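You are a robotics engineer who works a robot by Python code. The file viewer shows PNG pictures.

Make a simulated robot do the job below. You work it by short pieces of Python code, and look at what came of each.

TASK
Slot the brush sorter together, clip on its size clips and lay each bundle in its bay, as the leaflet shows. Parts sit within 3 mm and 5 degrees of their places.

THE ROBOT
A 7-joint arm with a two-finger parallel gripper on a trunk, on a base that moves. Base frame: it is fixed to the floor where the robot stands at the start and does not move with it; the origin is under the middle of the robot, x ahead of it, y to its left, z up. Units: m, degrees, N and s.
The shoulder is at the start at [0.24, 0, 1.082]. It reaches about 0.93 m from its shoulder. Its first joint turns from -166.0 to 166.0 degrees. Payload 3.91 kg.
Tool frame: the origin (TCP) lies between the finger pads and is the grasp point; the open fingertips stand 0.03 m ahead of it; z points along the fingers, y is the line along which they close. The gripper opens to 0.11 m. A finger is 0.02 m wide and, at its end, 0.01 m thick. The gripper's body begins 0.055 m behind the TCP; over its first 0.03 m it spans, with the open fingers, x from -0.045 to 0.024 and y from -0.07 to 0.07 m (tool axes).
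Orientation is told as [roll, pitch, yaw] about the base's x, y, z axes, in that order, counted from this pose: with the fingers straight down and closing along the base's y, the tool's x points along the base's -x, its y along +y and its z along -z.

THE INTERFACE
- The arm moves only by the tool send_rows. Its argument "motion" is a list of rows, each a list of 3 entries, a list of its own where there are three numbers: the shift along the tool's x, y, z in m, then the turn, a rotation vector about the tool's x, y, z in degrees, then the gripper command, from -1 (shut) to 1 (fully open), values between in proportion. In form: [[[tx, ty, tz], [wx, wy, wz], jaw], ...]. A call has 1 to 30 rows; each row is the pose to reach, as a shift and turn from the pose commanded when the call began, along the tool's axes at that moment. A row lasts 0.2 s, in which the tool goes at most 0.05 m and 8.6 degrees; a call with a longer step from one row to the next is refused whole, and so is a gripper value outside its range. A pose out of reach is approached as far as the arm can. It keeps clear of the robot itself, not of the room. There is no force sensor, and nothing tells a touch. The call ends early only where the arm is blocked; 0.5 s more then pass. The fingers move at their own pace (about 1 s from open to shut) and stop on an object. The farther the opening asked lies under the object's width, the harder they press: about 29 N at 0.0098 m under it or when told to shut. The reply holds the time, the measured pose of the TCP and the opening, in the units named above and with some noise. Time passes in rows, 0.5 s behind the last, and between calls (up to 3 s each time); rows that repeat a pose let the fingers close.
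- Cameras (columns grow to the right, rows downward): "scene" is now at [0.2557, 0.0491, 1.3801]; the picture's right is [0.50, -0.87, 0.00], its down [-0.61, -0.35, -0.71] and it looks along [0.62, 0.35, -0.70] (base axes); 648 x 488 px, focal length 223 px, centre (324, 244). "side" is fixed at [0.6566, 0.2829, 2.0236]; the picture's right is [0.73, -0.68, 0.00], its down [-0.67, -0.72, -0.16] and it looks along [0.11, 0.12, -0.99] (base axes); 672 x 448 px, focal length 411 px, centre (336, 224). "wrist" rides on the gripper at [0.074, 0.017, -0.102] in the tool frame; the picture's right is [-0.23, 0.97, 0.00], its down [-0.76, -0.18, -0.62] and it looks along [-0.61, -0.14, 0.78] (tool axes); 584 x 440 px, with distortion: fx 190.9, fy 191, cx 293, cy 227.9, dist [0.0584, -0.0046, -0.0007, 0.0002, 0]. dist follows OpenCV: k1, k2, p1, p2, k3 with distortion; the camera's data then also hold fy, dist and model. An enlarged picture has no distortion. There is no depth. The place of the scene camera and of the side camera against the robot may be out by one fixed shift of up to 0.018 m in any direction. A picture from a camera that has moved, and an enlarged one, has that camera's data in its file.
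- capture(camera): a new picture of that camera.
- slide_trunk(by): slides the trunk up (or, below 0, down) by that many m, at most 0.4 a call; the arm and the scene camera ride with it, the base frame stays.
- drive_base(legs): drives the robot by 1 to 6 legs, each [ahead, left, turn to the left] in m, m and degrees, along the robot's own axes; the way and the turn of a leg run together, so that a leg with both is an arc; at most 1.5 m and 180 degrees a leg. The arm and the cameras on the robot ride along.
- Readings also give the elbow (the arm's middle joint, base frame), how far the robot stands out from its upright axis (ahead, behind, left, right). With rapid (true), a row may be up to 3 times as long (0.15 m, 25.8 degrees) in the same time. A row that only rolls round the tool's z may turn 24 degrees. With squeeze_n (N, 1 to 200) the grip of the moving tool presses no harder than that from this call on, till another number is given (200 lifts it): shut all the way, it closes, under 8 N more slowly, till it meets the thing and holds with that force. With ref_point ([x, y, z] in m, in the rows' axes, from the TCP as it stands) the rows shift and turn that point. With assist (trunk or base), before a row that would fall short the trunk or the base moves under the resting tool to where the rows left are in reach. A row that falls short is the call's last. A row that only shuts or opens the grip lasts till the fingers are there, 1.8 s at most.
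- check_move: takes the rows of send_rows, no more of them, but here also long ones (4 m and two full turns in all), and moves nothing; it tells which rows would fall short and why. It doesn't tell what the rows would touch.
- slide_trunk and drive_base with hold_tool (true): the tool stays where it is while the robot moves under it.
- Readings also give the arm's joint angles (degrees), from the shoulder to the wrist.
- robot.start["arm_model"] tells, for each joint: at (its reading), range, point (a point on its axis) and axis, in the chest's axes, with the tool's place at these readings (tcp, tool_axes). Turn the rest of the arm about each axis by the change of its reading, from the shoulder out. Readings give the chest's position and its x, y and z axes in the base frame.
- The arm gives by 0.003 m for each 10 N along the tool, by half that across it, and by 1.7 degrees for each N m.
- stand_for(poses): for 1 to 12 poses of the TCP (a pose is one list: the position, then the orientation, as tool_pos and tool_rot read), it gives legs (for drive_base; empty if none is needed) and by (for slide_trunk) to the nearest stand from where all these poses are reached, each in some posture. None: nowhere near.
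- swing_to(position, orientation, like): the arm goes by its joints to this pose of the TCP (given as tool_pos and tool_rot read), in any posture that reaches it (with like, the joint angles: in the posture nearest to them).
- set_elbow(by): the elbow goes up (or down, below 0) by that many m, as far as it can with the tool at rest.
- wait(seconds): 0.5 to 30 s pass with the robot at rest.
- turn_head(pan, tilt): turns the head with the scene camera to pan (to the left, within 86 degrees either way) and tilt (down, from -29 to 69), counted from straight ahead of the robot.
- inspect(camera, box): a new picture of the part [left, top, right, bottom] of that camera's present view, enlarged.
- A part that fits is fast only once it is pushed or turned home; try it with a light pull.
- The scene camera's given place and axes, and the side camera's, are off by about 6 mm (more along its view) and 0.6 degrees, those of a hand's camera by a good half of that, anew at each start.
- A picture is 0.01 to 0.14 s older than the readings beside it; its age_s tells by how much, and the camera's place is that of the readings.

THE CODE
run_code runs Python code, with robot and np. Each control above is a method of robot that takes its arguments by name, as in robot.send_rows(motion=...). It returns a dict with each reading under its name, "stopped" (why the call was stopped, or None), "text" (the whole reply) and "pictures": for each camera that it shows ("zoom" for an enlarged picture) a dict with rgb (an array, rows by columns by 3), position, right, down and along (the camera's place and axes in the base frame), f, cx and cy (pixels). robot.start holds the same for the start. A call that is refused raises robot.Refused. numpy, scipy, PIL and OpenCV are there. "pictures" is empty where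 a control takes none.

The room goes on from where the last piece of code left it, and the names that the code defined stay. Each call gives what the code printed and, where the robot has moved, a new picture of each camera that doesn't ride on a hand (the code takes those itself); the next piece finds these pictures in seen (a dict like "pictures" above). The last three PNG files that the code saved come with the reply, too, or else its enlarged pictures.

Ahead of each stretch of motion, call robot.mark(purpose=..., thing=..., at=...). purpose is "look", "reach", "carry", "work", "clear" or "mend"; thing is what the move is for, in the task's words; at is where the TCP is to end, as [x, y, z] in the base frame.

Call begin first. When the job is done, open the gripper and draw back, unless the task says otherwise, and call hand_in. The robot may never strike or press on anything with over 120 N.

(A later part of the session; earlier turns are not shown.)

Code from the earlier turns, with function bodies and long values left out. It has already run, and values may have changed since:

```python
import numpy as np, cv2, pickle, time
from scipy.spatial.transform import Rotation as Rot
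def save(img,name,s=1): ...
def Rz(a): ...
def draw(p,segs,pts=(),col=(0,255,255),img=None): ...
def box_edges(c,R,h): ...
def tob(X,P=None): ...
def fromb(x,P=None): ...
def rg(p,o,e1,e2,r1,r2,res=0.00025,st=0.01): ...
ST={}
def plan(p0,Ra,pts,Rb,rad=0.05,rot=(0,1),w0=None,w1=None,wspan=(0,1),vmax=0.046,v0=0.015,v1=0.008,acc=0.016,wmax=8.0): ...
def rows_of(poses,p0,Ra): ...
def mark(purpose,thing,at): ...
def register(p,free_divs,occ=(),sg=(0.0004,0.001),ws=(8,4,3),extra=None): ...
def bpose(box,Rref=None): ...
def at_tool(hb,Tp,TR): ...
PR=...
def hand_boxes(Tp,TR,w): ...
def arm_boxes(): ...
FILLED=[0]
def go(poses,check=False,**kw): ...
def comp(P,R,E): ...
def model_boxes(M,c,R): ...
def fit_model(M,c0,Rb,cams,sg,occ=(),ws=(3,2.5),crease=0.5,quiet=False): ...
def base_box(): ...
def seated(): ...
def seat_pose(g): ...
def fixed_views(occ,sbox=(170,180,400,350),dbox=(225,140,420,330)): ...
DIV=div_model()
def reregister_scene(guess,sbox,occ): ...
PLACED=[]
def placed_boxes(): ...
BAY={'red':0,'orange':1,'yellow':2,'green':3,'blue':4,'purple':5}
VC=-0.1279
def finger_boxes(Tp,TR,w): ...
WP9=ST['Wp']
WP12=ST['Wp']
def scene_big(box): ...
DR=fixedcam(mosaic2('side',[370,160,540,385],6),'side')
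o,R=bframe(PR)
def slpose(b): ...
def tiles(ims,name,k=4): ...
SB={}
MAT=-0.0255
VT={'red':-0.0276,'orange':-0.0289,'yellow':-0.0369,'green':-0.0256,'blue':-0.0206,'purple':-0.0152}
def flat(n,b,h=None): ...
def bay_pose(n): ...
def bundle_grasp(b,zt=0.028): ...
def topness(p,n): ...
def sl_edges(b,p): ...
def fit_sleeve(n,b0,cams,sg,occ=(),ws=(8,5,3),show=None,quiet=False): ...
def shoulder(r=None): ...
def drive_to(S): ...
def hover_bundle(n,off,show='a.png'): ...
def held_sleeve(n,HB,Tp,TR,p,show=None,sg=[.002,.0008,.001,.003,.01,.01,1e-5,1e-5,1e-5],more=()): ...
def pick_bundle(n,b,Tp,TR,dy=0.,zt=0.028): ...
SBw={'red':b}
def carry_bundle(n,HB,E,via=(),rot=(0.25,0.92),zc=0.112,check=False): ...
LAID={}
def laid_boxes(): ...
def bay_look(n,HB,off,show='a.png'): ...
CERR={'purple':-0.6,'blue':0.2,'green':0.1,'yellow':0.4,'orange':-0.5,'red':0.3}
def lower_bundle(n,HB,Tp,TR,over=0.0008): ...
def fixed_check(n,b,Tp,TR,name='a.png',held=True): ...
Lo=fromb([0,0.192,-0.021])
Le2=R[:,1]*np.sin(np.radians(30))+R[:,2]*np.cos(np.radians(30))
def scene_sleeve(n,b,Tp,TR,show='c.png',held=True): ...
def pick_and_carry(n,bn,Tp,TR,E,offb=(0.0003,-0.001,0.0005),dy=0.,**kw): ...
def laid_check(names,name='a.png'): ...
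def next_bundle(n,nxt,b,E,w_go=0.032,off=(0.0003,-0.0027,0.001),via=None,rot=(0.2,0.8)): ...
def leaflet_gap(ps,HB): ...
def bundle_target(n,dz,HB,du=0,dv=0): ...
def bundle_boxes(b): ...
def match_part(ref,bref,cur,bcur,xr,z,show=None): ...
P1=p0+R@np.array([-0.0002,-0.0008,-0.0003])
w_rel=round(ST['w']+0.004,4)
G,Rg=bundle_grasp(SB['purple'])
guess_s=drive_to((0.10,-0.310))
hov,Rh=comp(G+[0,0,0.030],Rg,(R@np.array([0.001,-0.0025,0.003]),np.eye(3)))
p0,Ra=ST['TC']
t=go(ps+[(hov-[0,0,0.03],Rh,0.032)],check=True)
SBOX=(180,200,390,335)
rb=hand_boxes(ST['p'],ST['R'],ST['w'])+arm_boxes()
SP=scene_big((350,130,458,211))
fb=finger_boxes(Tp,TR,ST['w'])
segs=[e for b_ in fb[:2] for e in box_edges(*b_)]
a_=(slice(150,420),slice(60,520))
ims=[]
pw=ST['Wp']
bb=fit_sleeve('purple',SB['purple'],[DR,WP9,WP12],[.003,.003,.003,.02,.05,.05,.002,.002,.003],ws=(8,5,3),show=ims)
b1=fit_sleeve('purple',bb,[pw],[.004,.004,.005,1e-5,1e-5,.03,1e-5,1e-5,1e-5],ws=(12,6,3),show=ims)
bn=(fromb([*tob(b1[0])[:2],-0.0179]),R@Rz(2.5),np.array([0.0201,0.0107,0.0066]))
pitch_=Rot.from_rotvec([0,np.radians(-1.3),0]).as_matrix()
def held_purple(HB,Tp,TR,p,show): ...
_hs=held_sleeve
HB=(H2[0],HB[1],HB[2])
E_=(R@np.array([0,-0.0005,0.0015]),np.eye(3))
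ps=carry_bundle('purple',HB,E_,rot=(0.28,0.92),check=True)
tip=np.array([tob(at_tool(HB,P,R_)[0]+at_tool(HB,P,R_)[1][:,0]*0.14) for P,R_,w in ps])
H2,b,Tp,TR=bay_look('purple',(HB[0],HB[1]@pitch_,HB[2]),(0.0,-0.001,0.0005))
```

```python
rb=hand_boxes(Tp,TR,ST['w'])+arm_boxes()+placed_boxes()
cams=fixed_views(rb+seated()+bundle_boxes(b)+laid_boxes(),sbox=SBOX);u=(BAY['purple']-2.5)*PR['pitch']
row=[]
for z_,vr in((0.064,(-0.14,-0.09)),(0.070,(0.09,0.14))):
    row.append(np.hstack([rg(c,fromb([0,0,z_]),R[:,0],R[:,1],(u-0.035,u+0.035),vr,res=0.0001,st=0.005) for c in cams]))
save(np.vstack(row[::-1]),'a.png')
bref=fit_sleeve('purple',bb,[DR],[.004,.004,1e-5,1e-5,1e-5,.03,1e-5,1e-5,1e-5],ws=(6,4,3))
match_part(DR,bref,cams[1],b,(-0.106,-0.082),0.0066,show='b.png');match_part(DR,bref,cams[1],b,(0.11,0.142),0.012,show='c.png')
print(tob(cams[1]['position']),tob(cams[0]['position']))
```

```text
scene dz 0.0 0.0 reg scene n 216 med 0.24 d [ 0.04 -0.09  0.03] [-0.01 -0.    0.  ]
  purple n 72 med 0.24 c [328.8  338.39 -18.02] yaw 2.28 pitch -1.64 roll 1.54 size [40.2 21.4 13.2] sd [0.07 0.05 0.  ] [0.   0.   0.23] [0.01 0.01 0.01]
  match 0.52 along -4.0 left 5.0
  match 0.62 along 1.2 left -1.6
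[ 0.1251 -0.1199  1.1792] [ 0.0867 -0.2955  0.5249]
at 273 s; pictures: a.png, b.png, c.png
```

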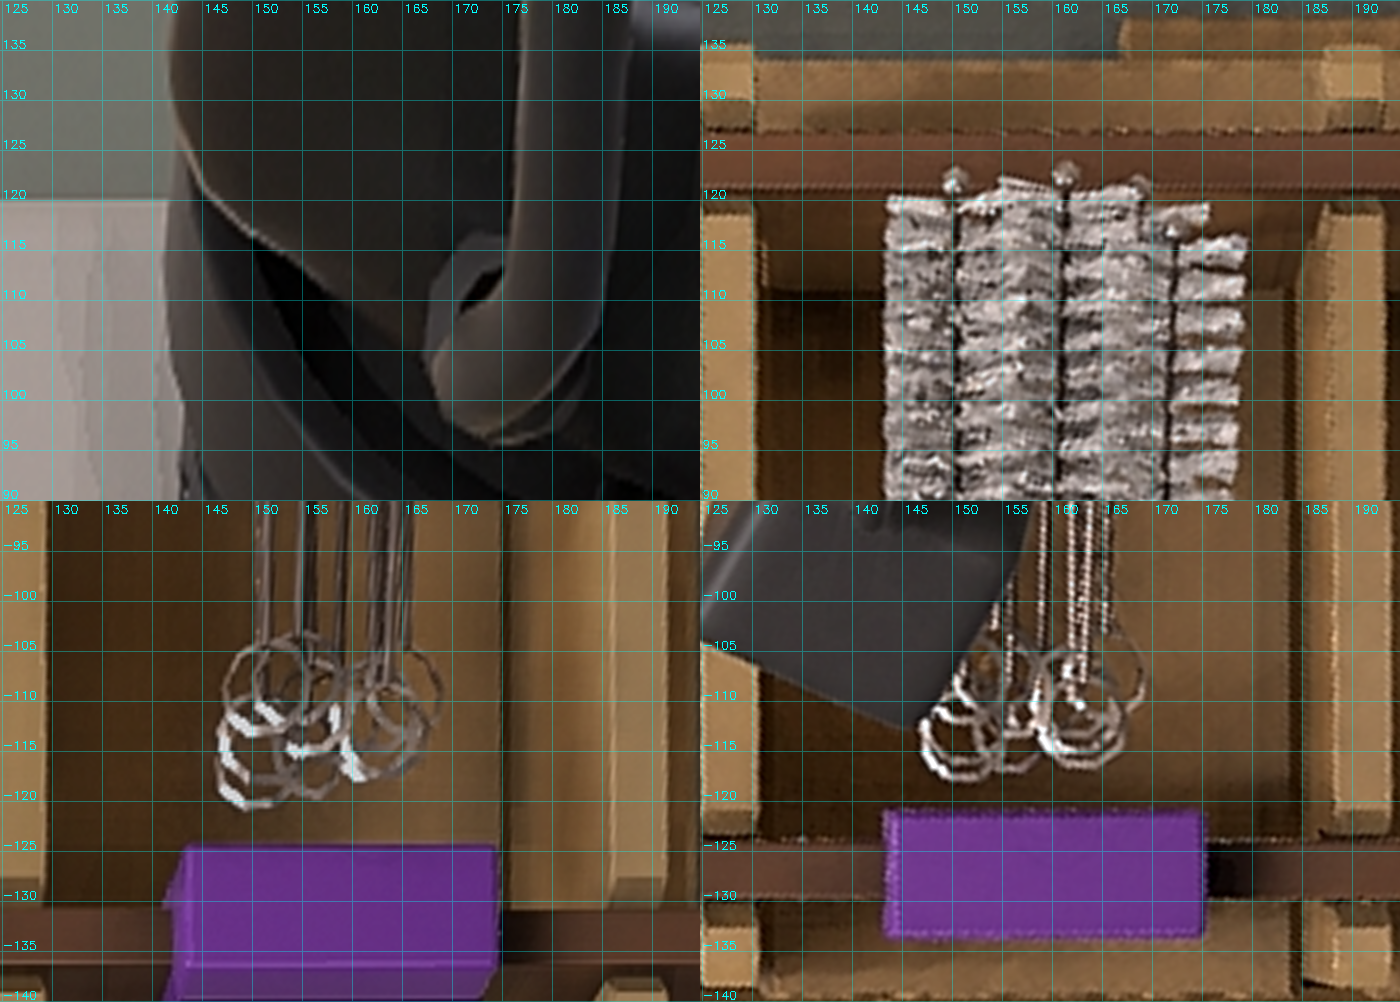

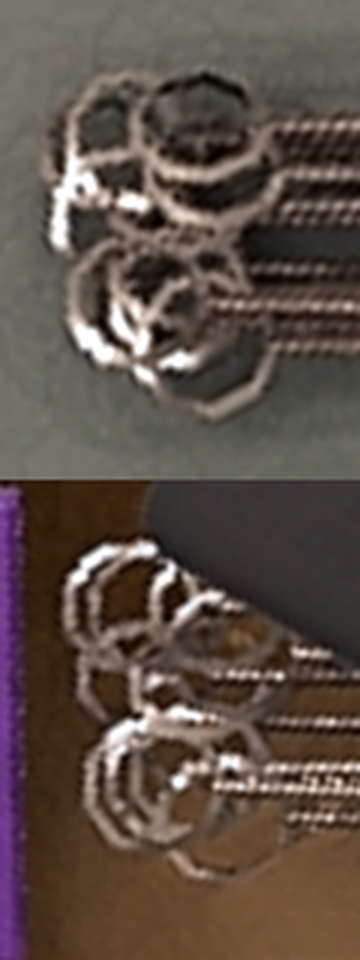

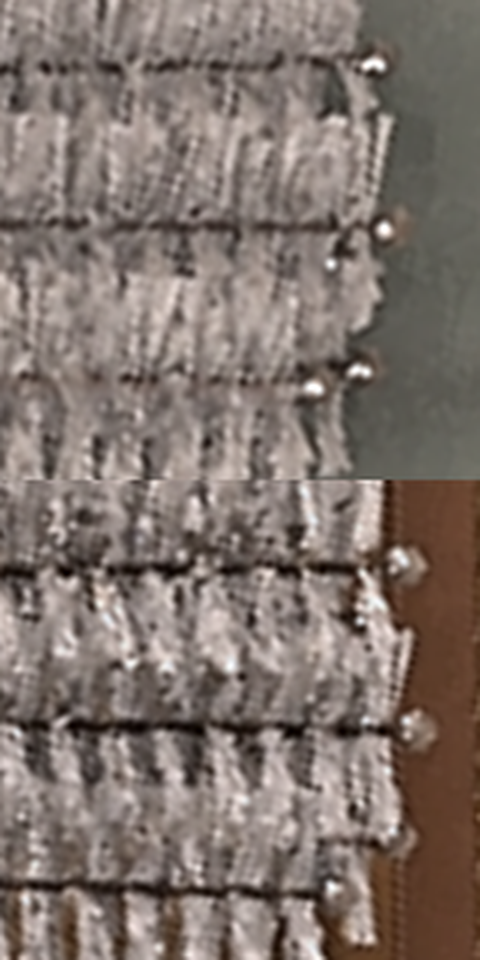

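```python
HB=(H2[0],HB[1],HB[2])
Tp2=Tp+R@np.array([0.0,0.0010,0.0012])
lower_bundle('purple',HB,Tp2,TR,over=-0.0003)
H2,b,Tp,TR=bay_look('purple',(HB[0],HB[1]@pitch_,HB[2]),(-0.0005,-0.0013,0.0003),show='c.png')
cams=fixed_check('purple',b,Tp,TR)
bt=(fromb([u,VT['purple'],0.0073]),R@Rz(90)@pitch_,b[2])
match_part(DR,bref,cams[1],bt,(0.11,0.142),0.012)
```

```text
t 274.6 tcp [ 0.1605 -0.0116  0.0287] rot [0.0, -0.1, 15.8] w 0.0201 err mm [-0.3  1.6  1.7] deg [ 0.5  -0.39 -0.16] q [82.2, 92.0, -90.3, 141.6, -89.0, 88.2, -120.8] elb [ 0.45 -0.22  0.25] trunk 0.092
 reg wrist n 93 med 0.5 d [ 0.16  0.2  -0.3 ] [-0.02  0.08  0.06]
  purple n 86 med 0.29 c [159.14 -13.45   7.52] yaw 90.30 pitch -1.63 roll 0.09 size [40.2 21.4 13.2] sd [0.11 0.04 0.19] [0.06 0.16 0.11] [0.01 0.01 0.01]
  in hand [ 0.64  0.49 21.87] [ 0.   -0.08 -0.13] was [ 0.83  0.65 21.6 ]
 tcp [159.67 -12.87  29.39] off [-0.83 -1.23  0.68] E [-1.15  0.41  2.41] [ 0.55 -0.29 -0.18] | target 159.8 -15.2
 scene dz 0.3 -0.1 reg scene n 215 med 0.26 d [ 0.17 -0.14 -0.5 ] [-0.   -0.01  0.01]
  match 0.55 along 1.0 left -0.6
at 275 s; pictures: scene, side, b.png, c.png, a.png
```

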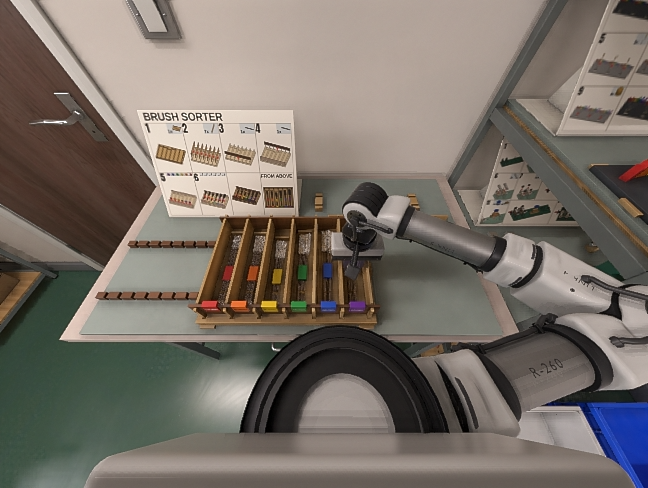

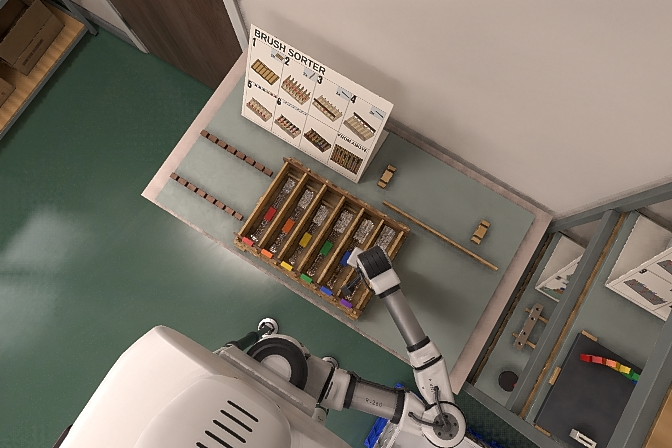

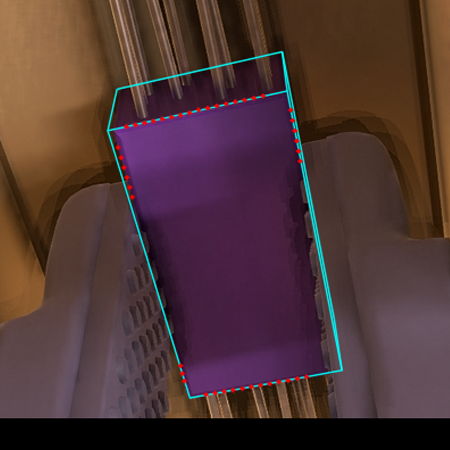

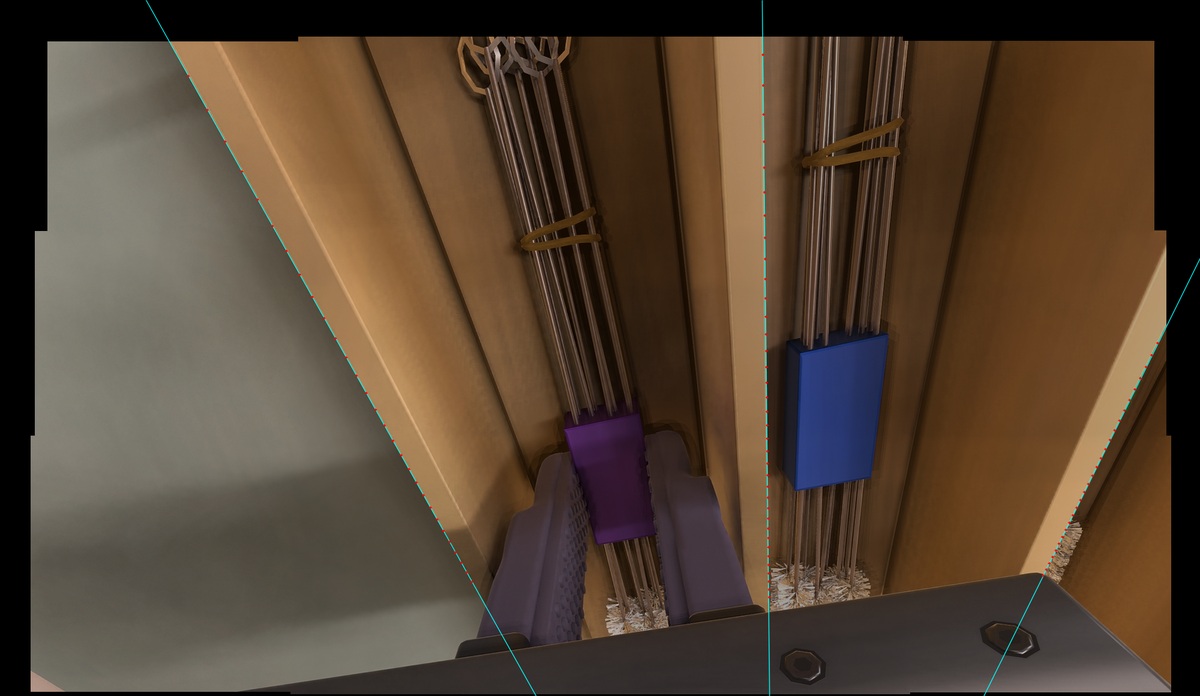

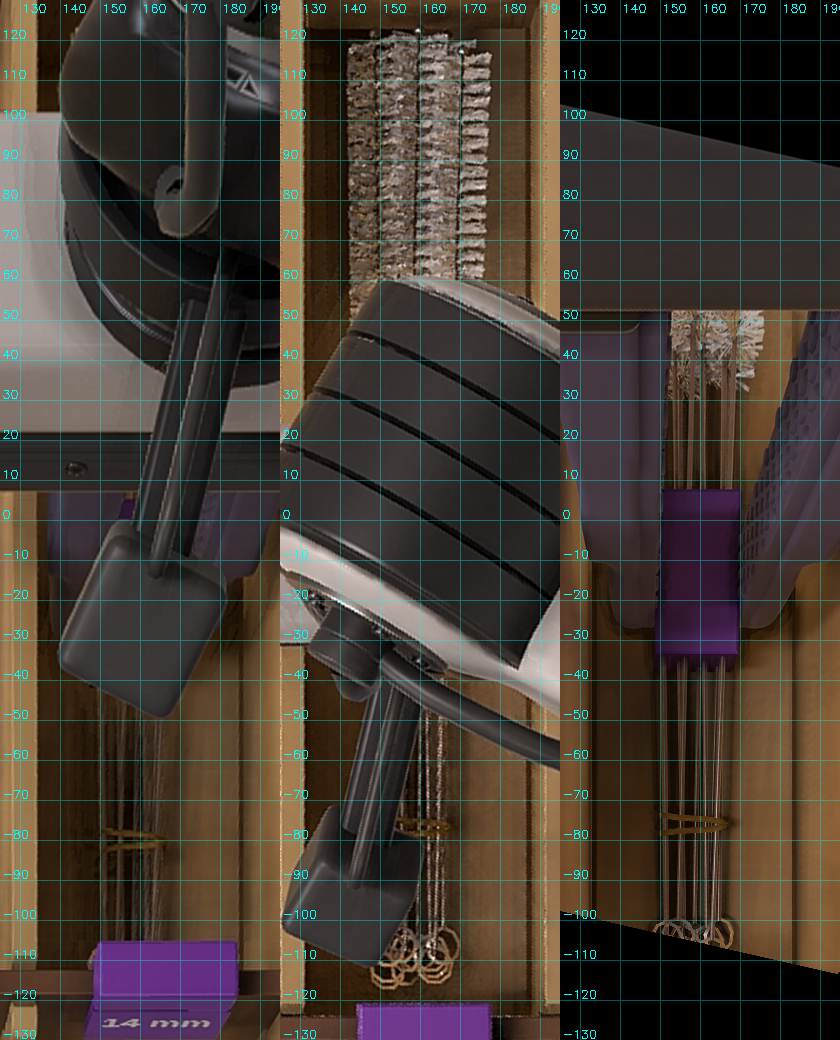

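```python
bb_=fit_sleeve('blue',LAID['blue'],[ST['Wp']],[.005,.005,1e-5,1e-5,1e-5,.03,1e-5,1e-5,1e-5],ws=(16,8,4))
dv=tob(bb_[0])[1]-(-0.0209);vp=tob(b[0])[1]-dv;print('purple v by the blue landmark',vp)
assert abs(vp-VT['purple'])<0.0015
LAID['purple']=(fromb([0.1593,vp,0.0073]),R@Rz(90),np.array([0.0201,0.0107,0.0066]))
p0,Ra=ST['TC'];w_rel=round(ST['w']+0.004,4);end=fromb([0.30,0.06,0.20])
ps=plan(p0,Ra,[np.r_[p0[:2],PR['bz']+0.135],end],Ra,rad=0.045,w0=w_rel,w1=0.10,wspan=(0.4,1.0),acc=0.012)
t=go(ps,check=True);assert 'every row' in t
mark('clear','purple bundle',end);go([(p0,Ra,w_rel)]+ps)
cams=laid_check(list(LAID),'a.png')
save(cams[0],'b.png',1.1)
save(rg(cams[1],fromb([0,0,0.01]),R[:,0],R[:,1],(-0.23,0.23),(-0.17,0.17),res=0.00033,st=0.05),'c.png')
```

```text
blue n 163 med 0.41 c [ 96.25 -19.18   6.  ] yaw 89.92 pitch -0.00 roll -0.00 size [40.2 21.6 12. ] sd [0.03 0.02 0.  ] [0.  0.  0.1] [0.01 0.01 0.01]
purple v by the blue landmark -0.015172672160197206
every row is in reach
t 277.1 tcp [0.2989 0.0586 0.2016] rot [0.0, 0.2, 15.9] w 0.1004 err mm [-1.1 -1.4  1.6] deg [ 0.2  -0.39 -0.06] q [87.1, 102.8, -70.7, 113.0, -70.2, 102.2, -150.1] elb [ 0.45 -0.26  0.32] trunk 0.092
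 scene dz -2.9 -3.3 reg scene n 278 med 0.26 d [-0.04 -0.18 -0.11] [ 0.    0.   -0.01]
   red scene error mm [-0.29  0.41] deg 0.38
   red side error mm [-0.42  1.33] deg 0.07
   green scene error mm [-0.07 -0.76] deg 0.0
   green side error mm [-0.23  0.41] deg -0.17
   yellow scene error mm [-0.25 -0.29] deg -0.02
   yellow side error mm [-0.36  0.91] deg 0.17
   orange scene error mm [-0.12  0.03] deg -0.02
   orange side error mm [0.01 0.93] deg 0.06
   blue scene error mm [ 0.74 -0.96] deg 0.15
   blue side error mm [0.54 0.51] deg -0.11
   purple scene error mm [-1.06 -1.12] deg -0.31
   purple side error mm [-0.97  0.88] deg -0.16
at 277 s; pictures: scene, side, a.png, b.png, c.png
```

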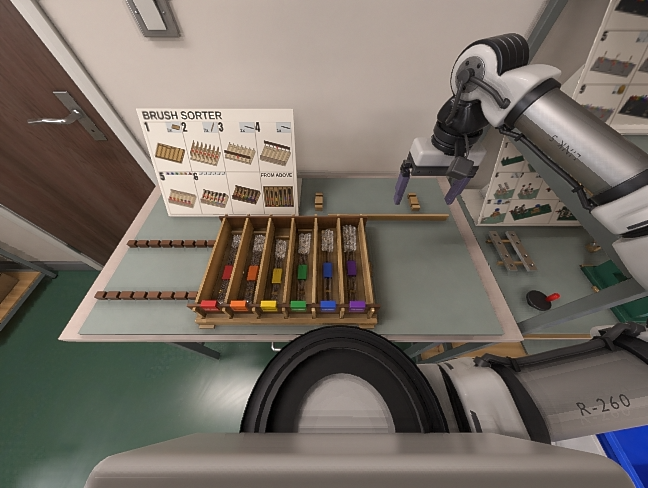

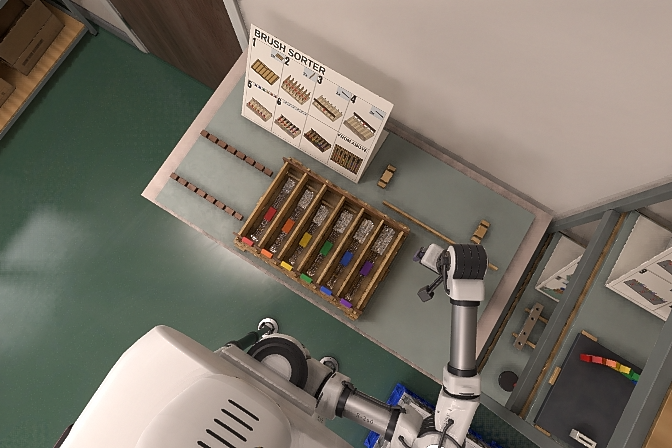

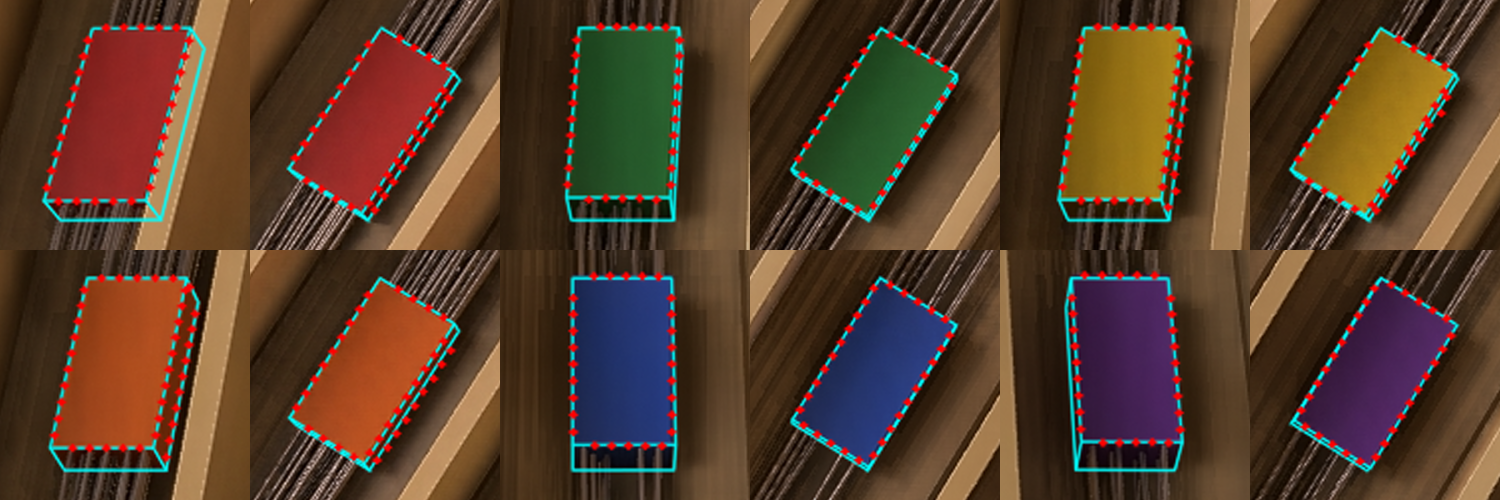

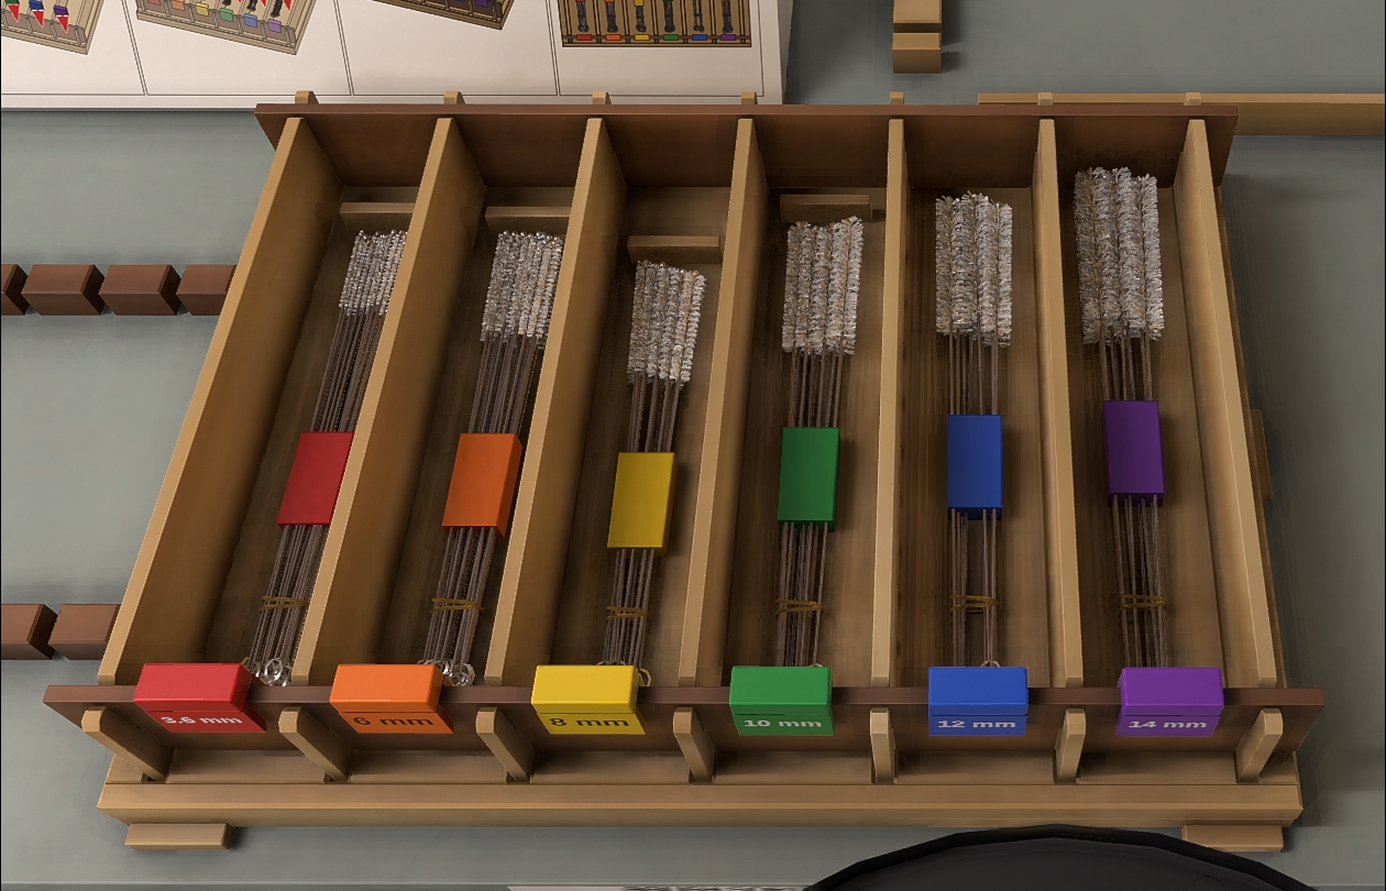

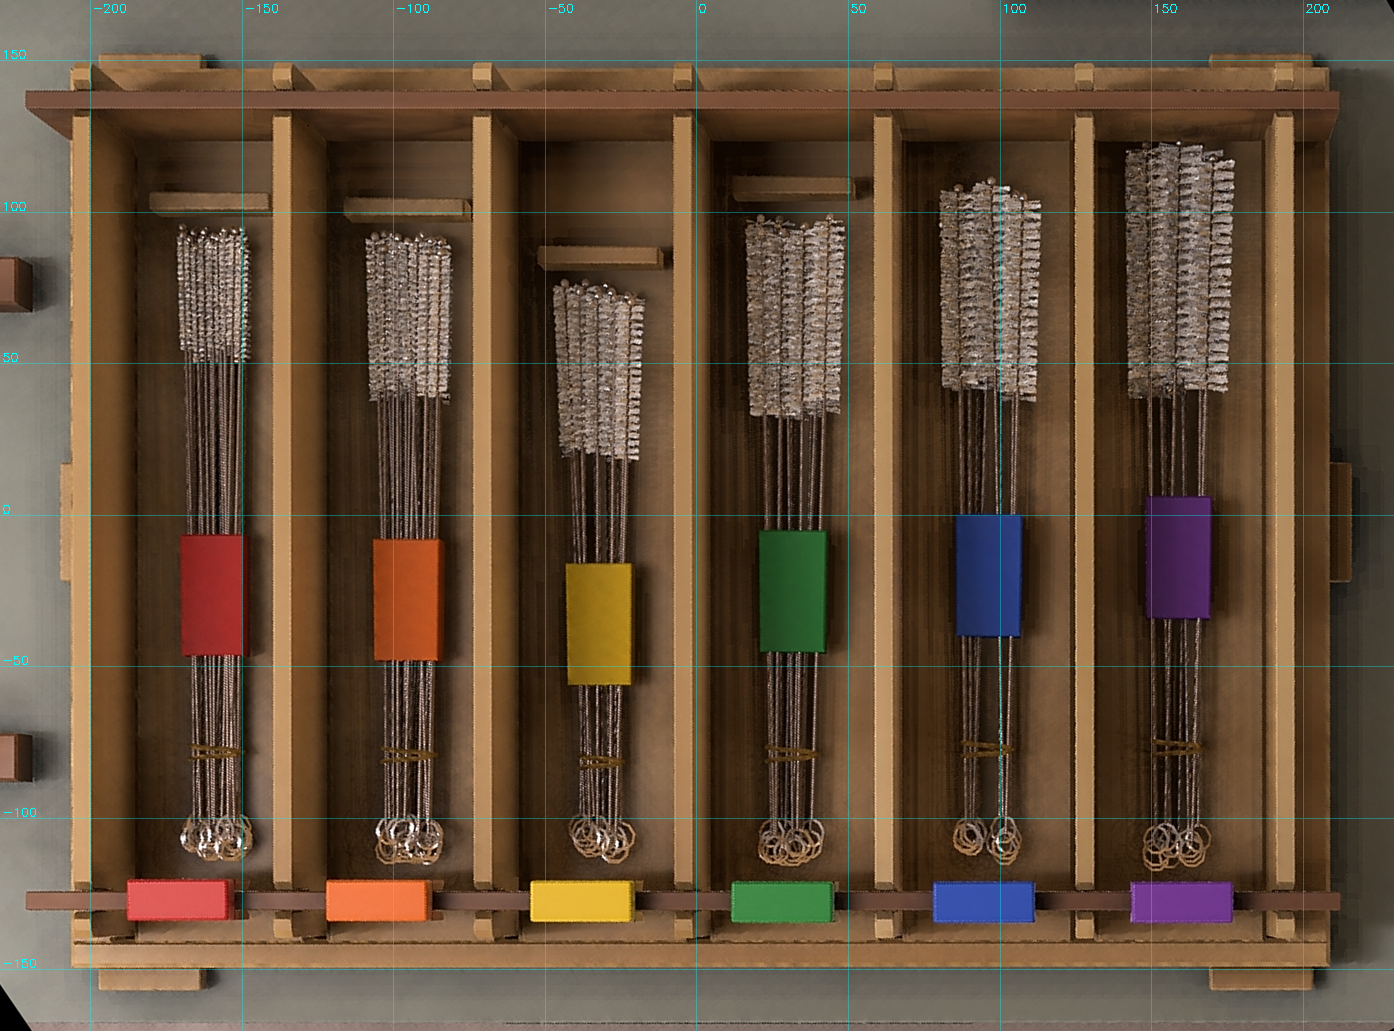

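```python
rb=hand_boxes(ST['p'],ST['R'],ST['w'])+arm_boxes()+[base_box()]
divs={g:model_boxes(DIV,*seat_pose(g)[:2]) for g in FILLED}
alld=[x for g in divs for x in divs[g]];pb=placed_boxes()
for g in sorted(FILLED):
    c,R_=seat_pose(g)[:2];b_,_=fit_model(DIV,c,R_,cams,[.002,.002,.003,.01,.01,.01],rb+pb+[x for k in divs if k!=g for x in divs[k]]+laid_boxes(),quiet=True)
    print('divider',g,((tob(b_[0])-tob(c))*1e3).round(1),bpose(b_,R_)[1].round(1))
names=['front rail','back rail']+list(CERR)
for i,(M,c,R_) in enumerate(PLACED):
    b_,_=fit_model(M,c,R_,cams,[.003,.002,.003,.01,.01,.01],rb+alld+[x for j,x in enumerate(pb) if j!=i],quiet=True)
    ref=tob(c) if i<2 else np.array([(BAY[names[i]]-2.5)*PR['pitch'],VC,0.0437])
    print(names[i],((tob(b_[0])-ref)*1e3).round(1),bpose(b_,R_)[1].round(1))
Lf=scene_big((128,100,306,222));save(rg(Lf,Lo,R[:,0],Le2,(-0.42,0.01),(0.0,0.305),res=0.0003,st=1),'a.png')
```

```text
divider 0 [-0.8  0.9 -1.3] [ 0.2  0.  -0.1]
divider 1 [-0.2  0.4 -0.6] [ 0.2 -0.1 -0. ]
divider 2 [-0.3  0.3 -0.5] [ 0.2 -0.  -0. ]
divider 3 [-0.3  0.4 -0.7] [0.1 0.  0. ]
divider 4 [-0.3  0.9 -1.1] [0.1 0.1 0. ]
divider 5 [ 0.2  0.4 -0.3] [-0.  -0.2  0. ]
divider 6 [-0.  -0.3  0.4] [-0.  0.  0.]
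front rail [ 0.1  0.4 -3.3] [-0.3  0.2 -0. ]
back rail [-0.1  0.9 -1.7] [0.2 0.1 0. ]
purple [-0.6  0.3 -2.9] [-0.1  0.  -0.1]
blue [ 0.   0.1 -2.1] [-0.5  0.  -0. ]
green [-0.4  0.4 -2.4] [-0.2  0.  -0.1]
yellow [-0.2  0.6 -2.3] [-0.3  0.   0. ]
orange [-1.2  0.8 -2.1] [-0.4  0.   0. ]
red [-0.2  0.6 -1.1] [-0.6 -0.   0. ]
 scene dz -2.9 -3.3 reg scene n 279 med 0.26 d [-0.04 -0.18 -0.11] [ 0.    0.   -0.01]
at 277 s; pictures: a.png
```

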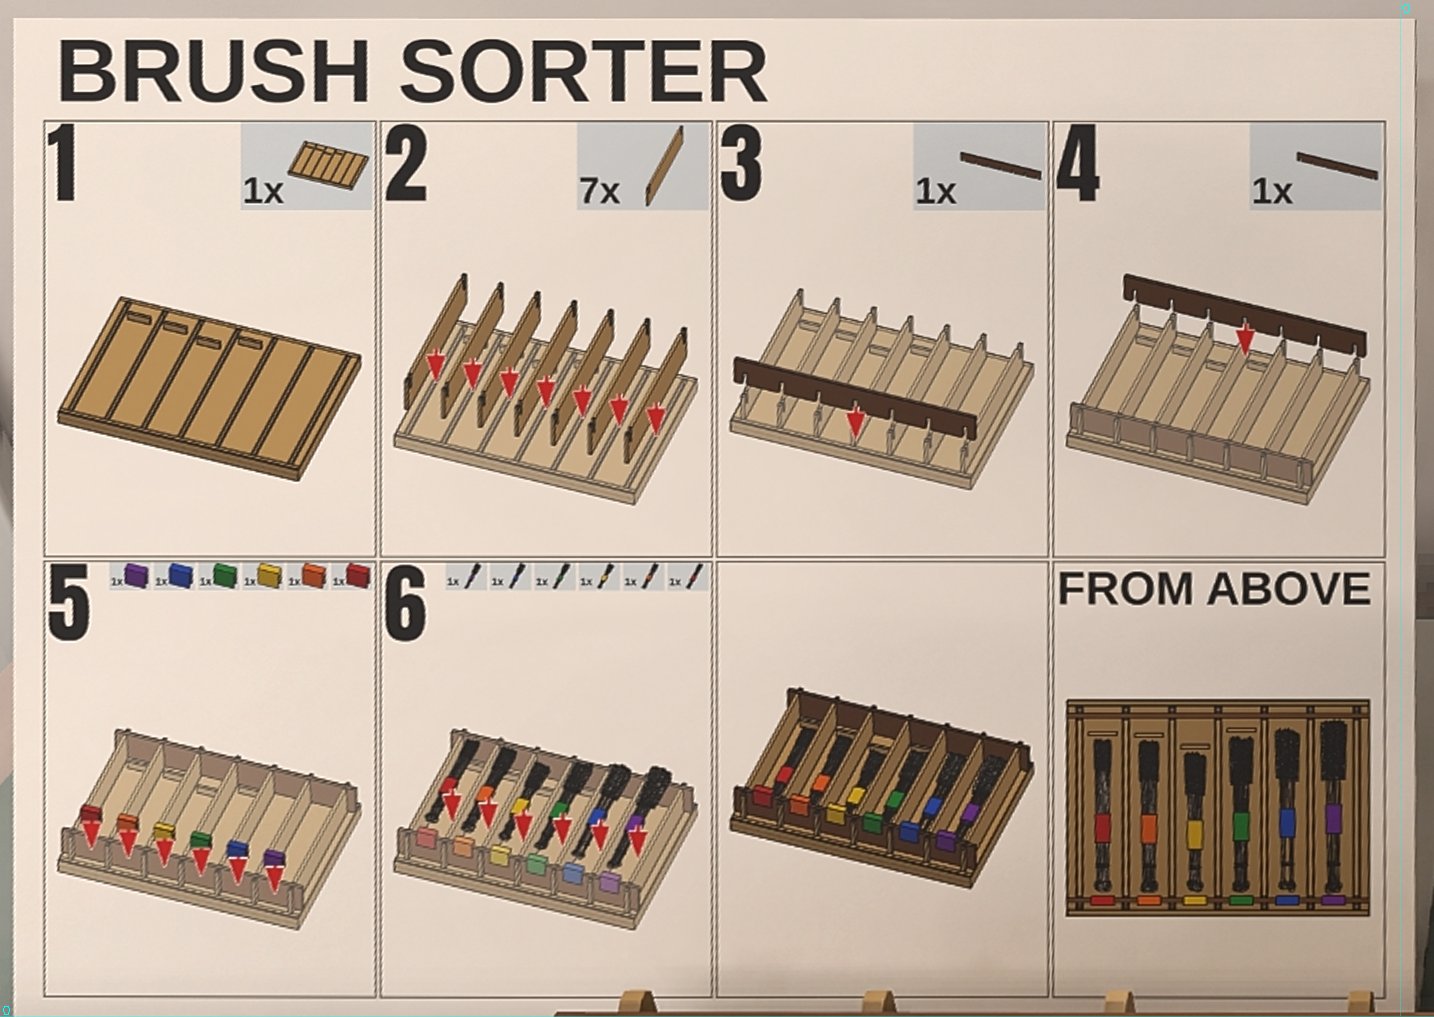

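```python
for i,(M,c,R_) in enumerate(PLACED):
    b_,_=fit_model(M,c,R_,cams[:1],[.003,1e-5,.004,1e-4,.01,1e-4],rb+alld+[x for j,x in enumerate(pb) if j!=i],quiet=True)
    ref=tob(c) if i<2 else np.array([(BAY[names[i]]-2.5)*PR['pitch'],VC,0.0437])
    print(names[i],((tob(b_[0])-ref)*1e3).round(1),bpose(b_,R_)[1].round(1))
# side camera offset against the fixed base board
q,ob,d=register(cams[1],[],occ=rb[:-1]+alld+pb+laid_boxes(),sg=(0.003,0.0001),ws=(4,3))
print('side camera shift mm',((tob(q['position'])-tob(cams[1]['position']))*1e3).round(2))
for i,(M,c,R_) in enumerate(PLACED):
    b_,_=fit_model(M,c,R_,[cams[0],q],[.003,.002,.003,.01,.01,.01],rb+alld+[x for j,x in enumerate(pb) if j!=i],quiet=True)
    ref=tob(c) if i<2 else np.array([(BAY[names[i]]-2.5)*PR['pitch'],VC,0.0437])
    print(names[i],((tob(b_[0])-ref)*1e3).round(1),bpose(b_,R_)[1].round(1))
save(cams[0]['rgb'][570:790,20:1240],'a.png',1.3)
```

```text
front rail [ 0.1 -0.  -1.7] [0.  0.3 0. ]
back rail [ 0.   0.  -0.6] [0.  0.1 0. ]
purple [-0.6 -0.  -2.1] [-0.  0. -0.]
blue [ 0.1 -0.  -1.4] [-0.  0. -0.]
green [-0.3 -0.  -1.4] [-0.   0.1 -0. ]
yellow [ 0.2 -0.  -0.6] [-0.  0.  0.]
orange [-0.4 -0.   0.1] [-0.  0. -0.]
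red [ 0.8 -0.   0.8] [-0. -0.  0.]
 reg side n 114 med 0.26 d [ 0.1  -0.29 -0.03] [0. 0. 0.]
side camera shift mm [-0.06  0.29  0.08]
front rail [ 0.1  0.6 -4. ] [-0.4  0.1 -0. ]
back rail [-0.   1.1 -2.1] [-0.2  0.1  0.1]
purple [-0.6  0.6 -3.6] [-0.1  0.  -0.1]
blue [-0.   0.4 -2.8] [-0.6  0.  -0. ]
green [-0.4  0.5 -3. ] [-0.5  0.  -0. ]
yellow [-0.4  0.8 -3. ] [-0.4  0.   0. ]
orange [-0.5  0.2 -0.4] [-0.3  0.  -0. ]
red [-0.5  0.9 -1.7] [-0.6 -0.   0. ]
at 277 s; pictures: a.png
```

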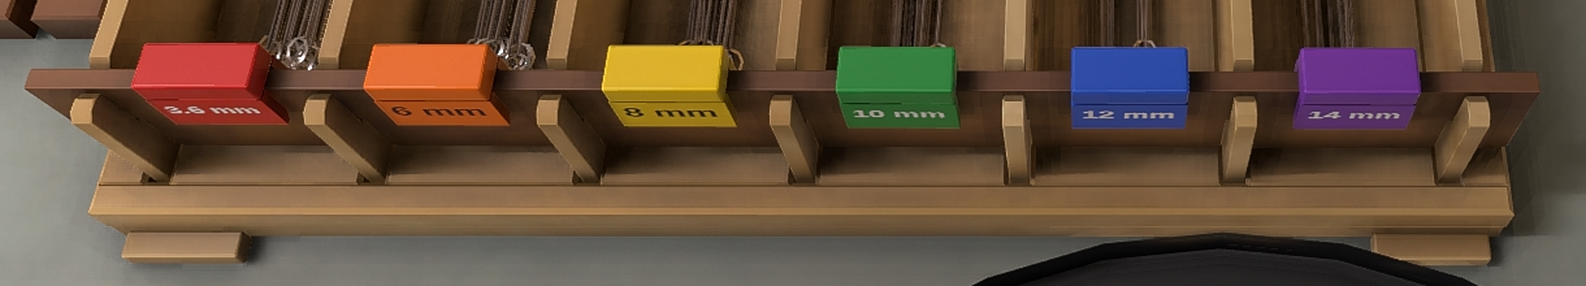

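Request:
hand_in()

```text
Handed in.
```

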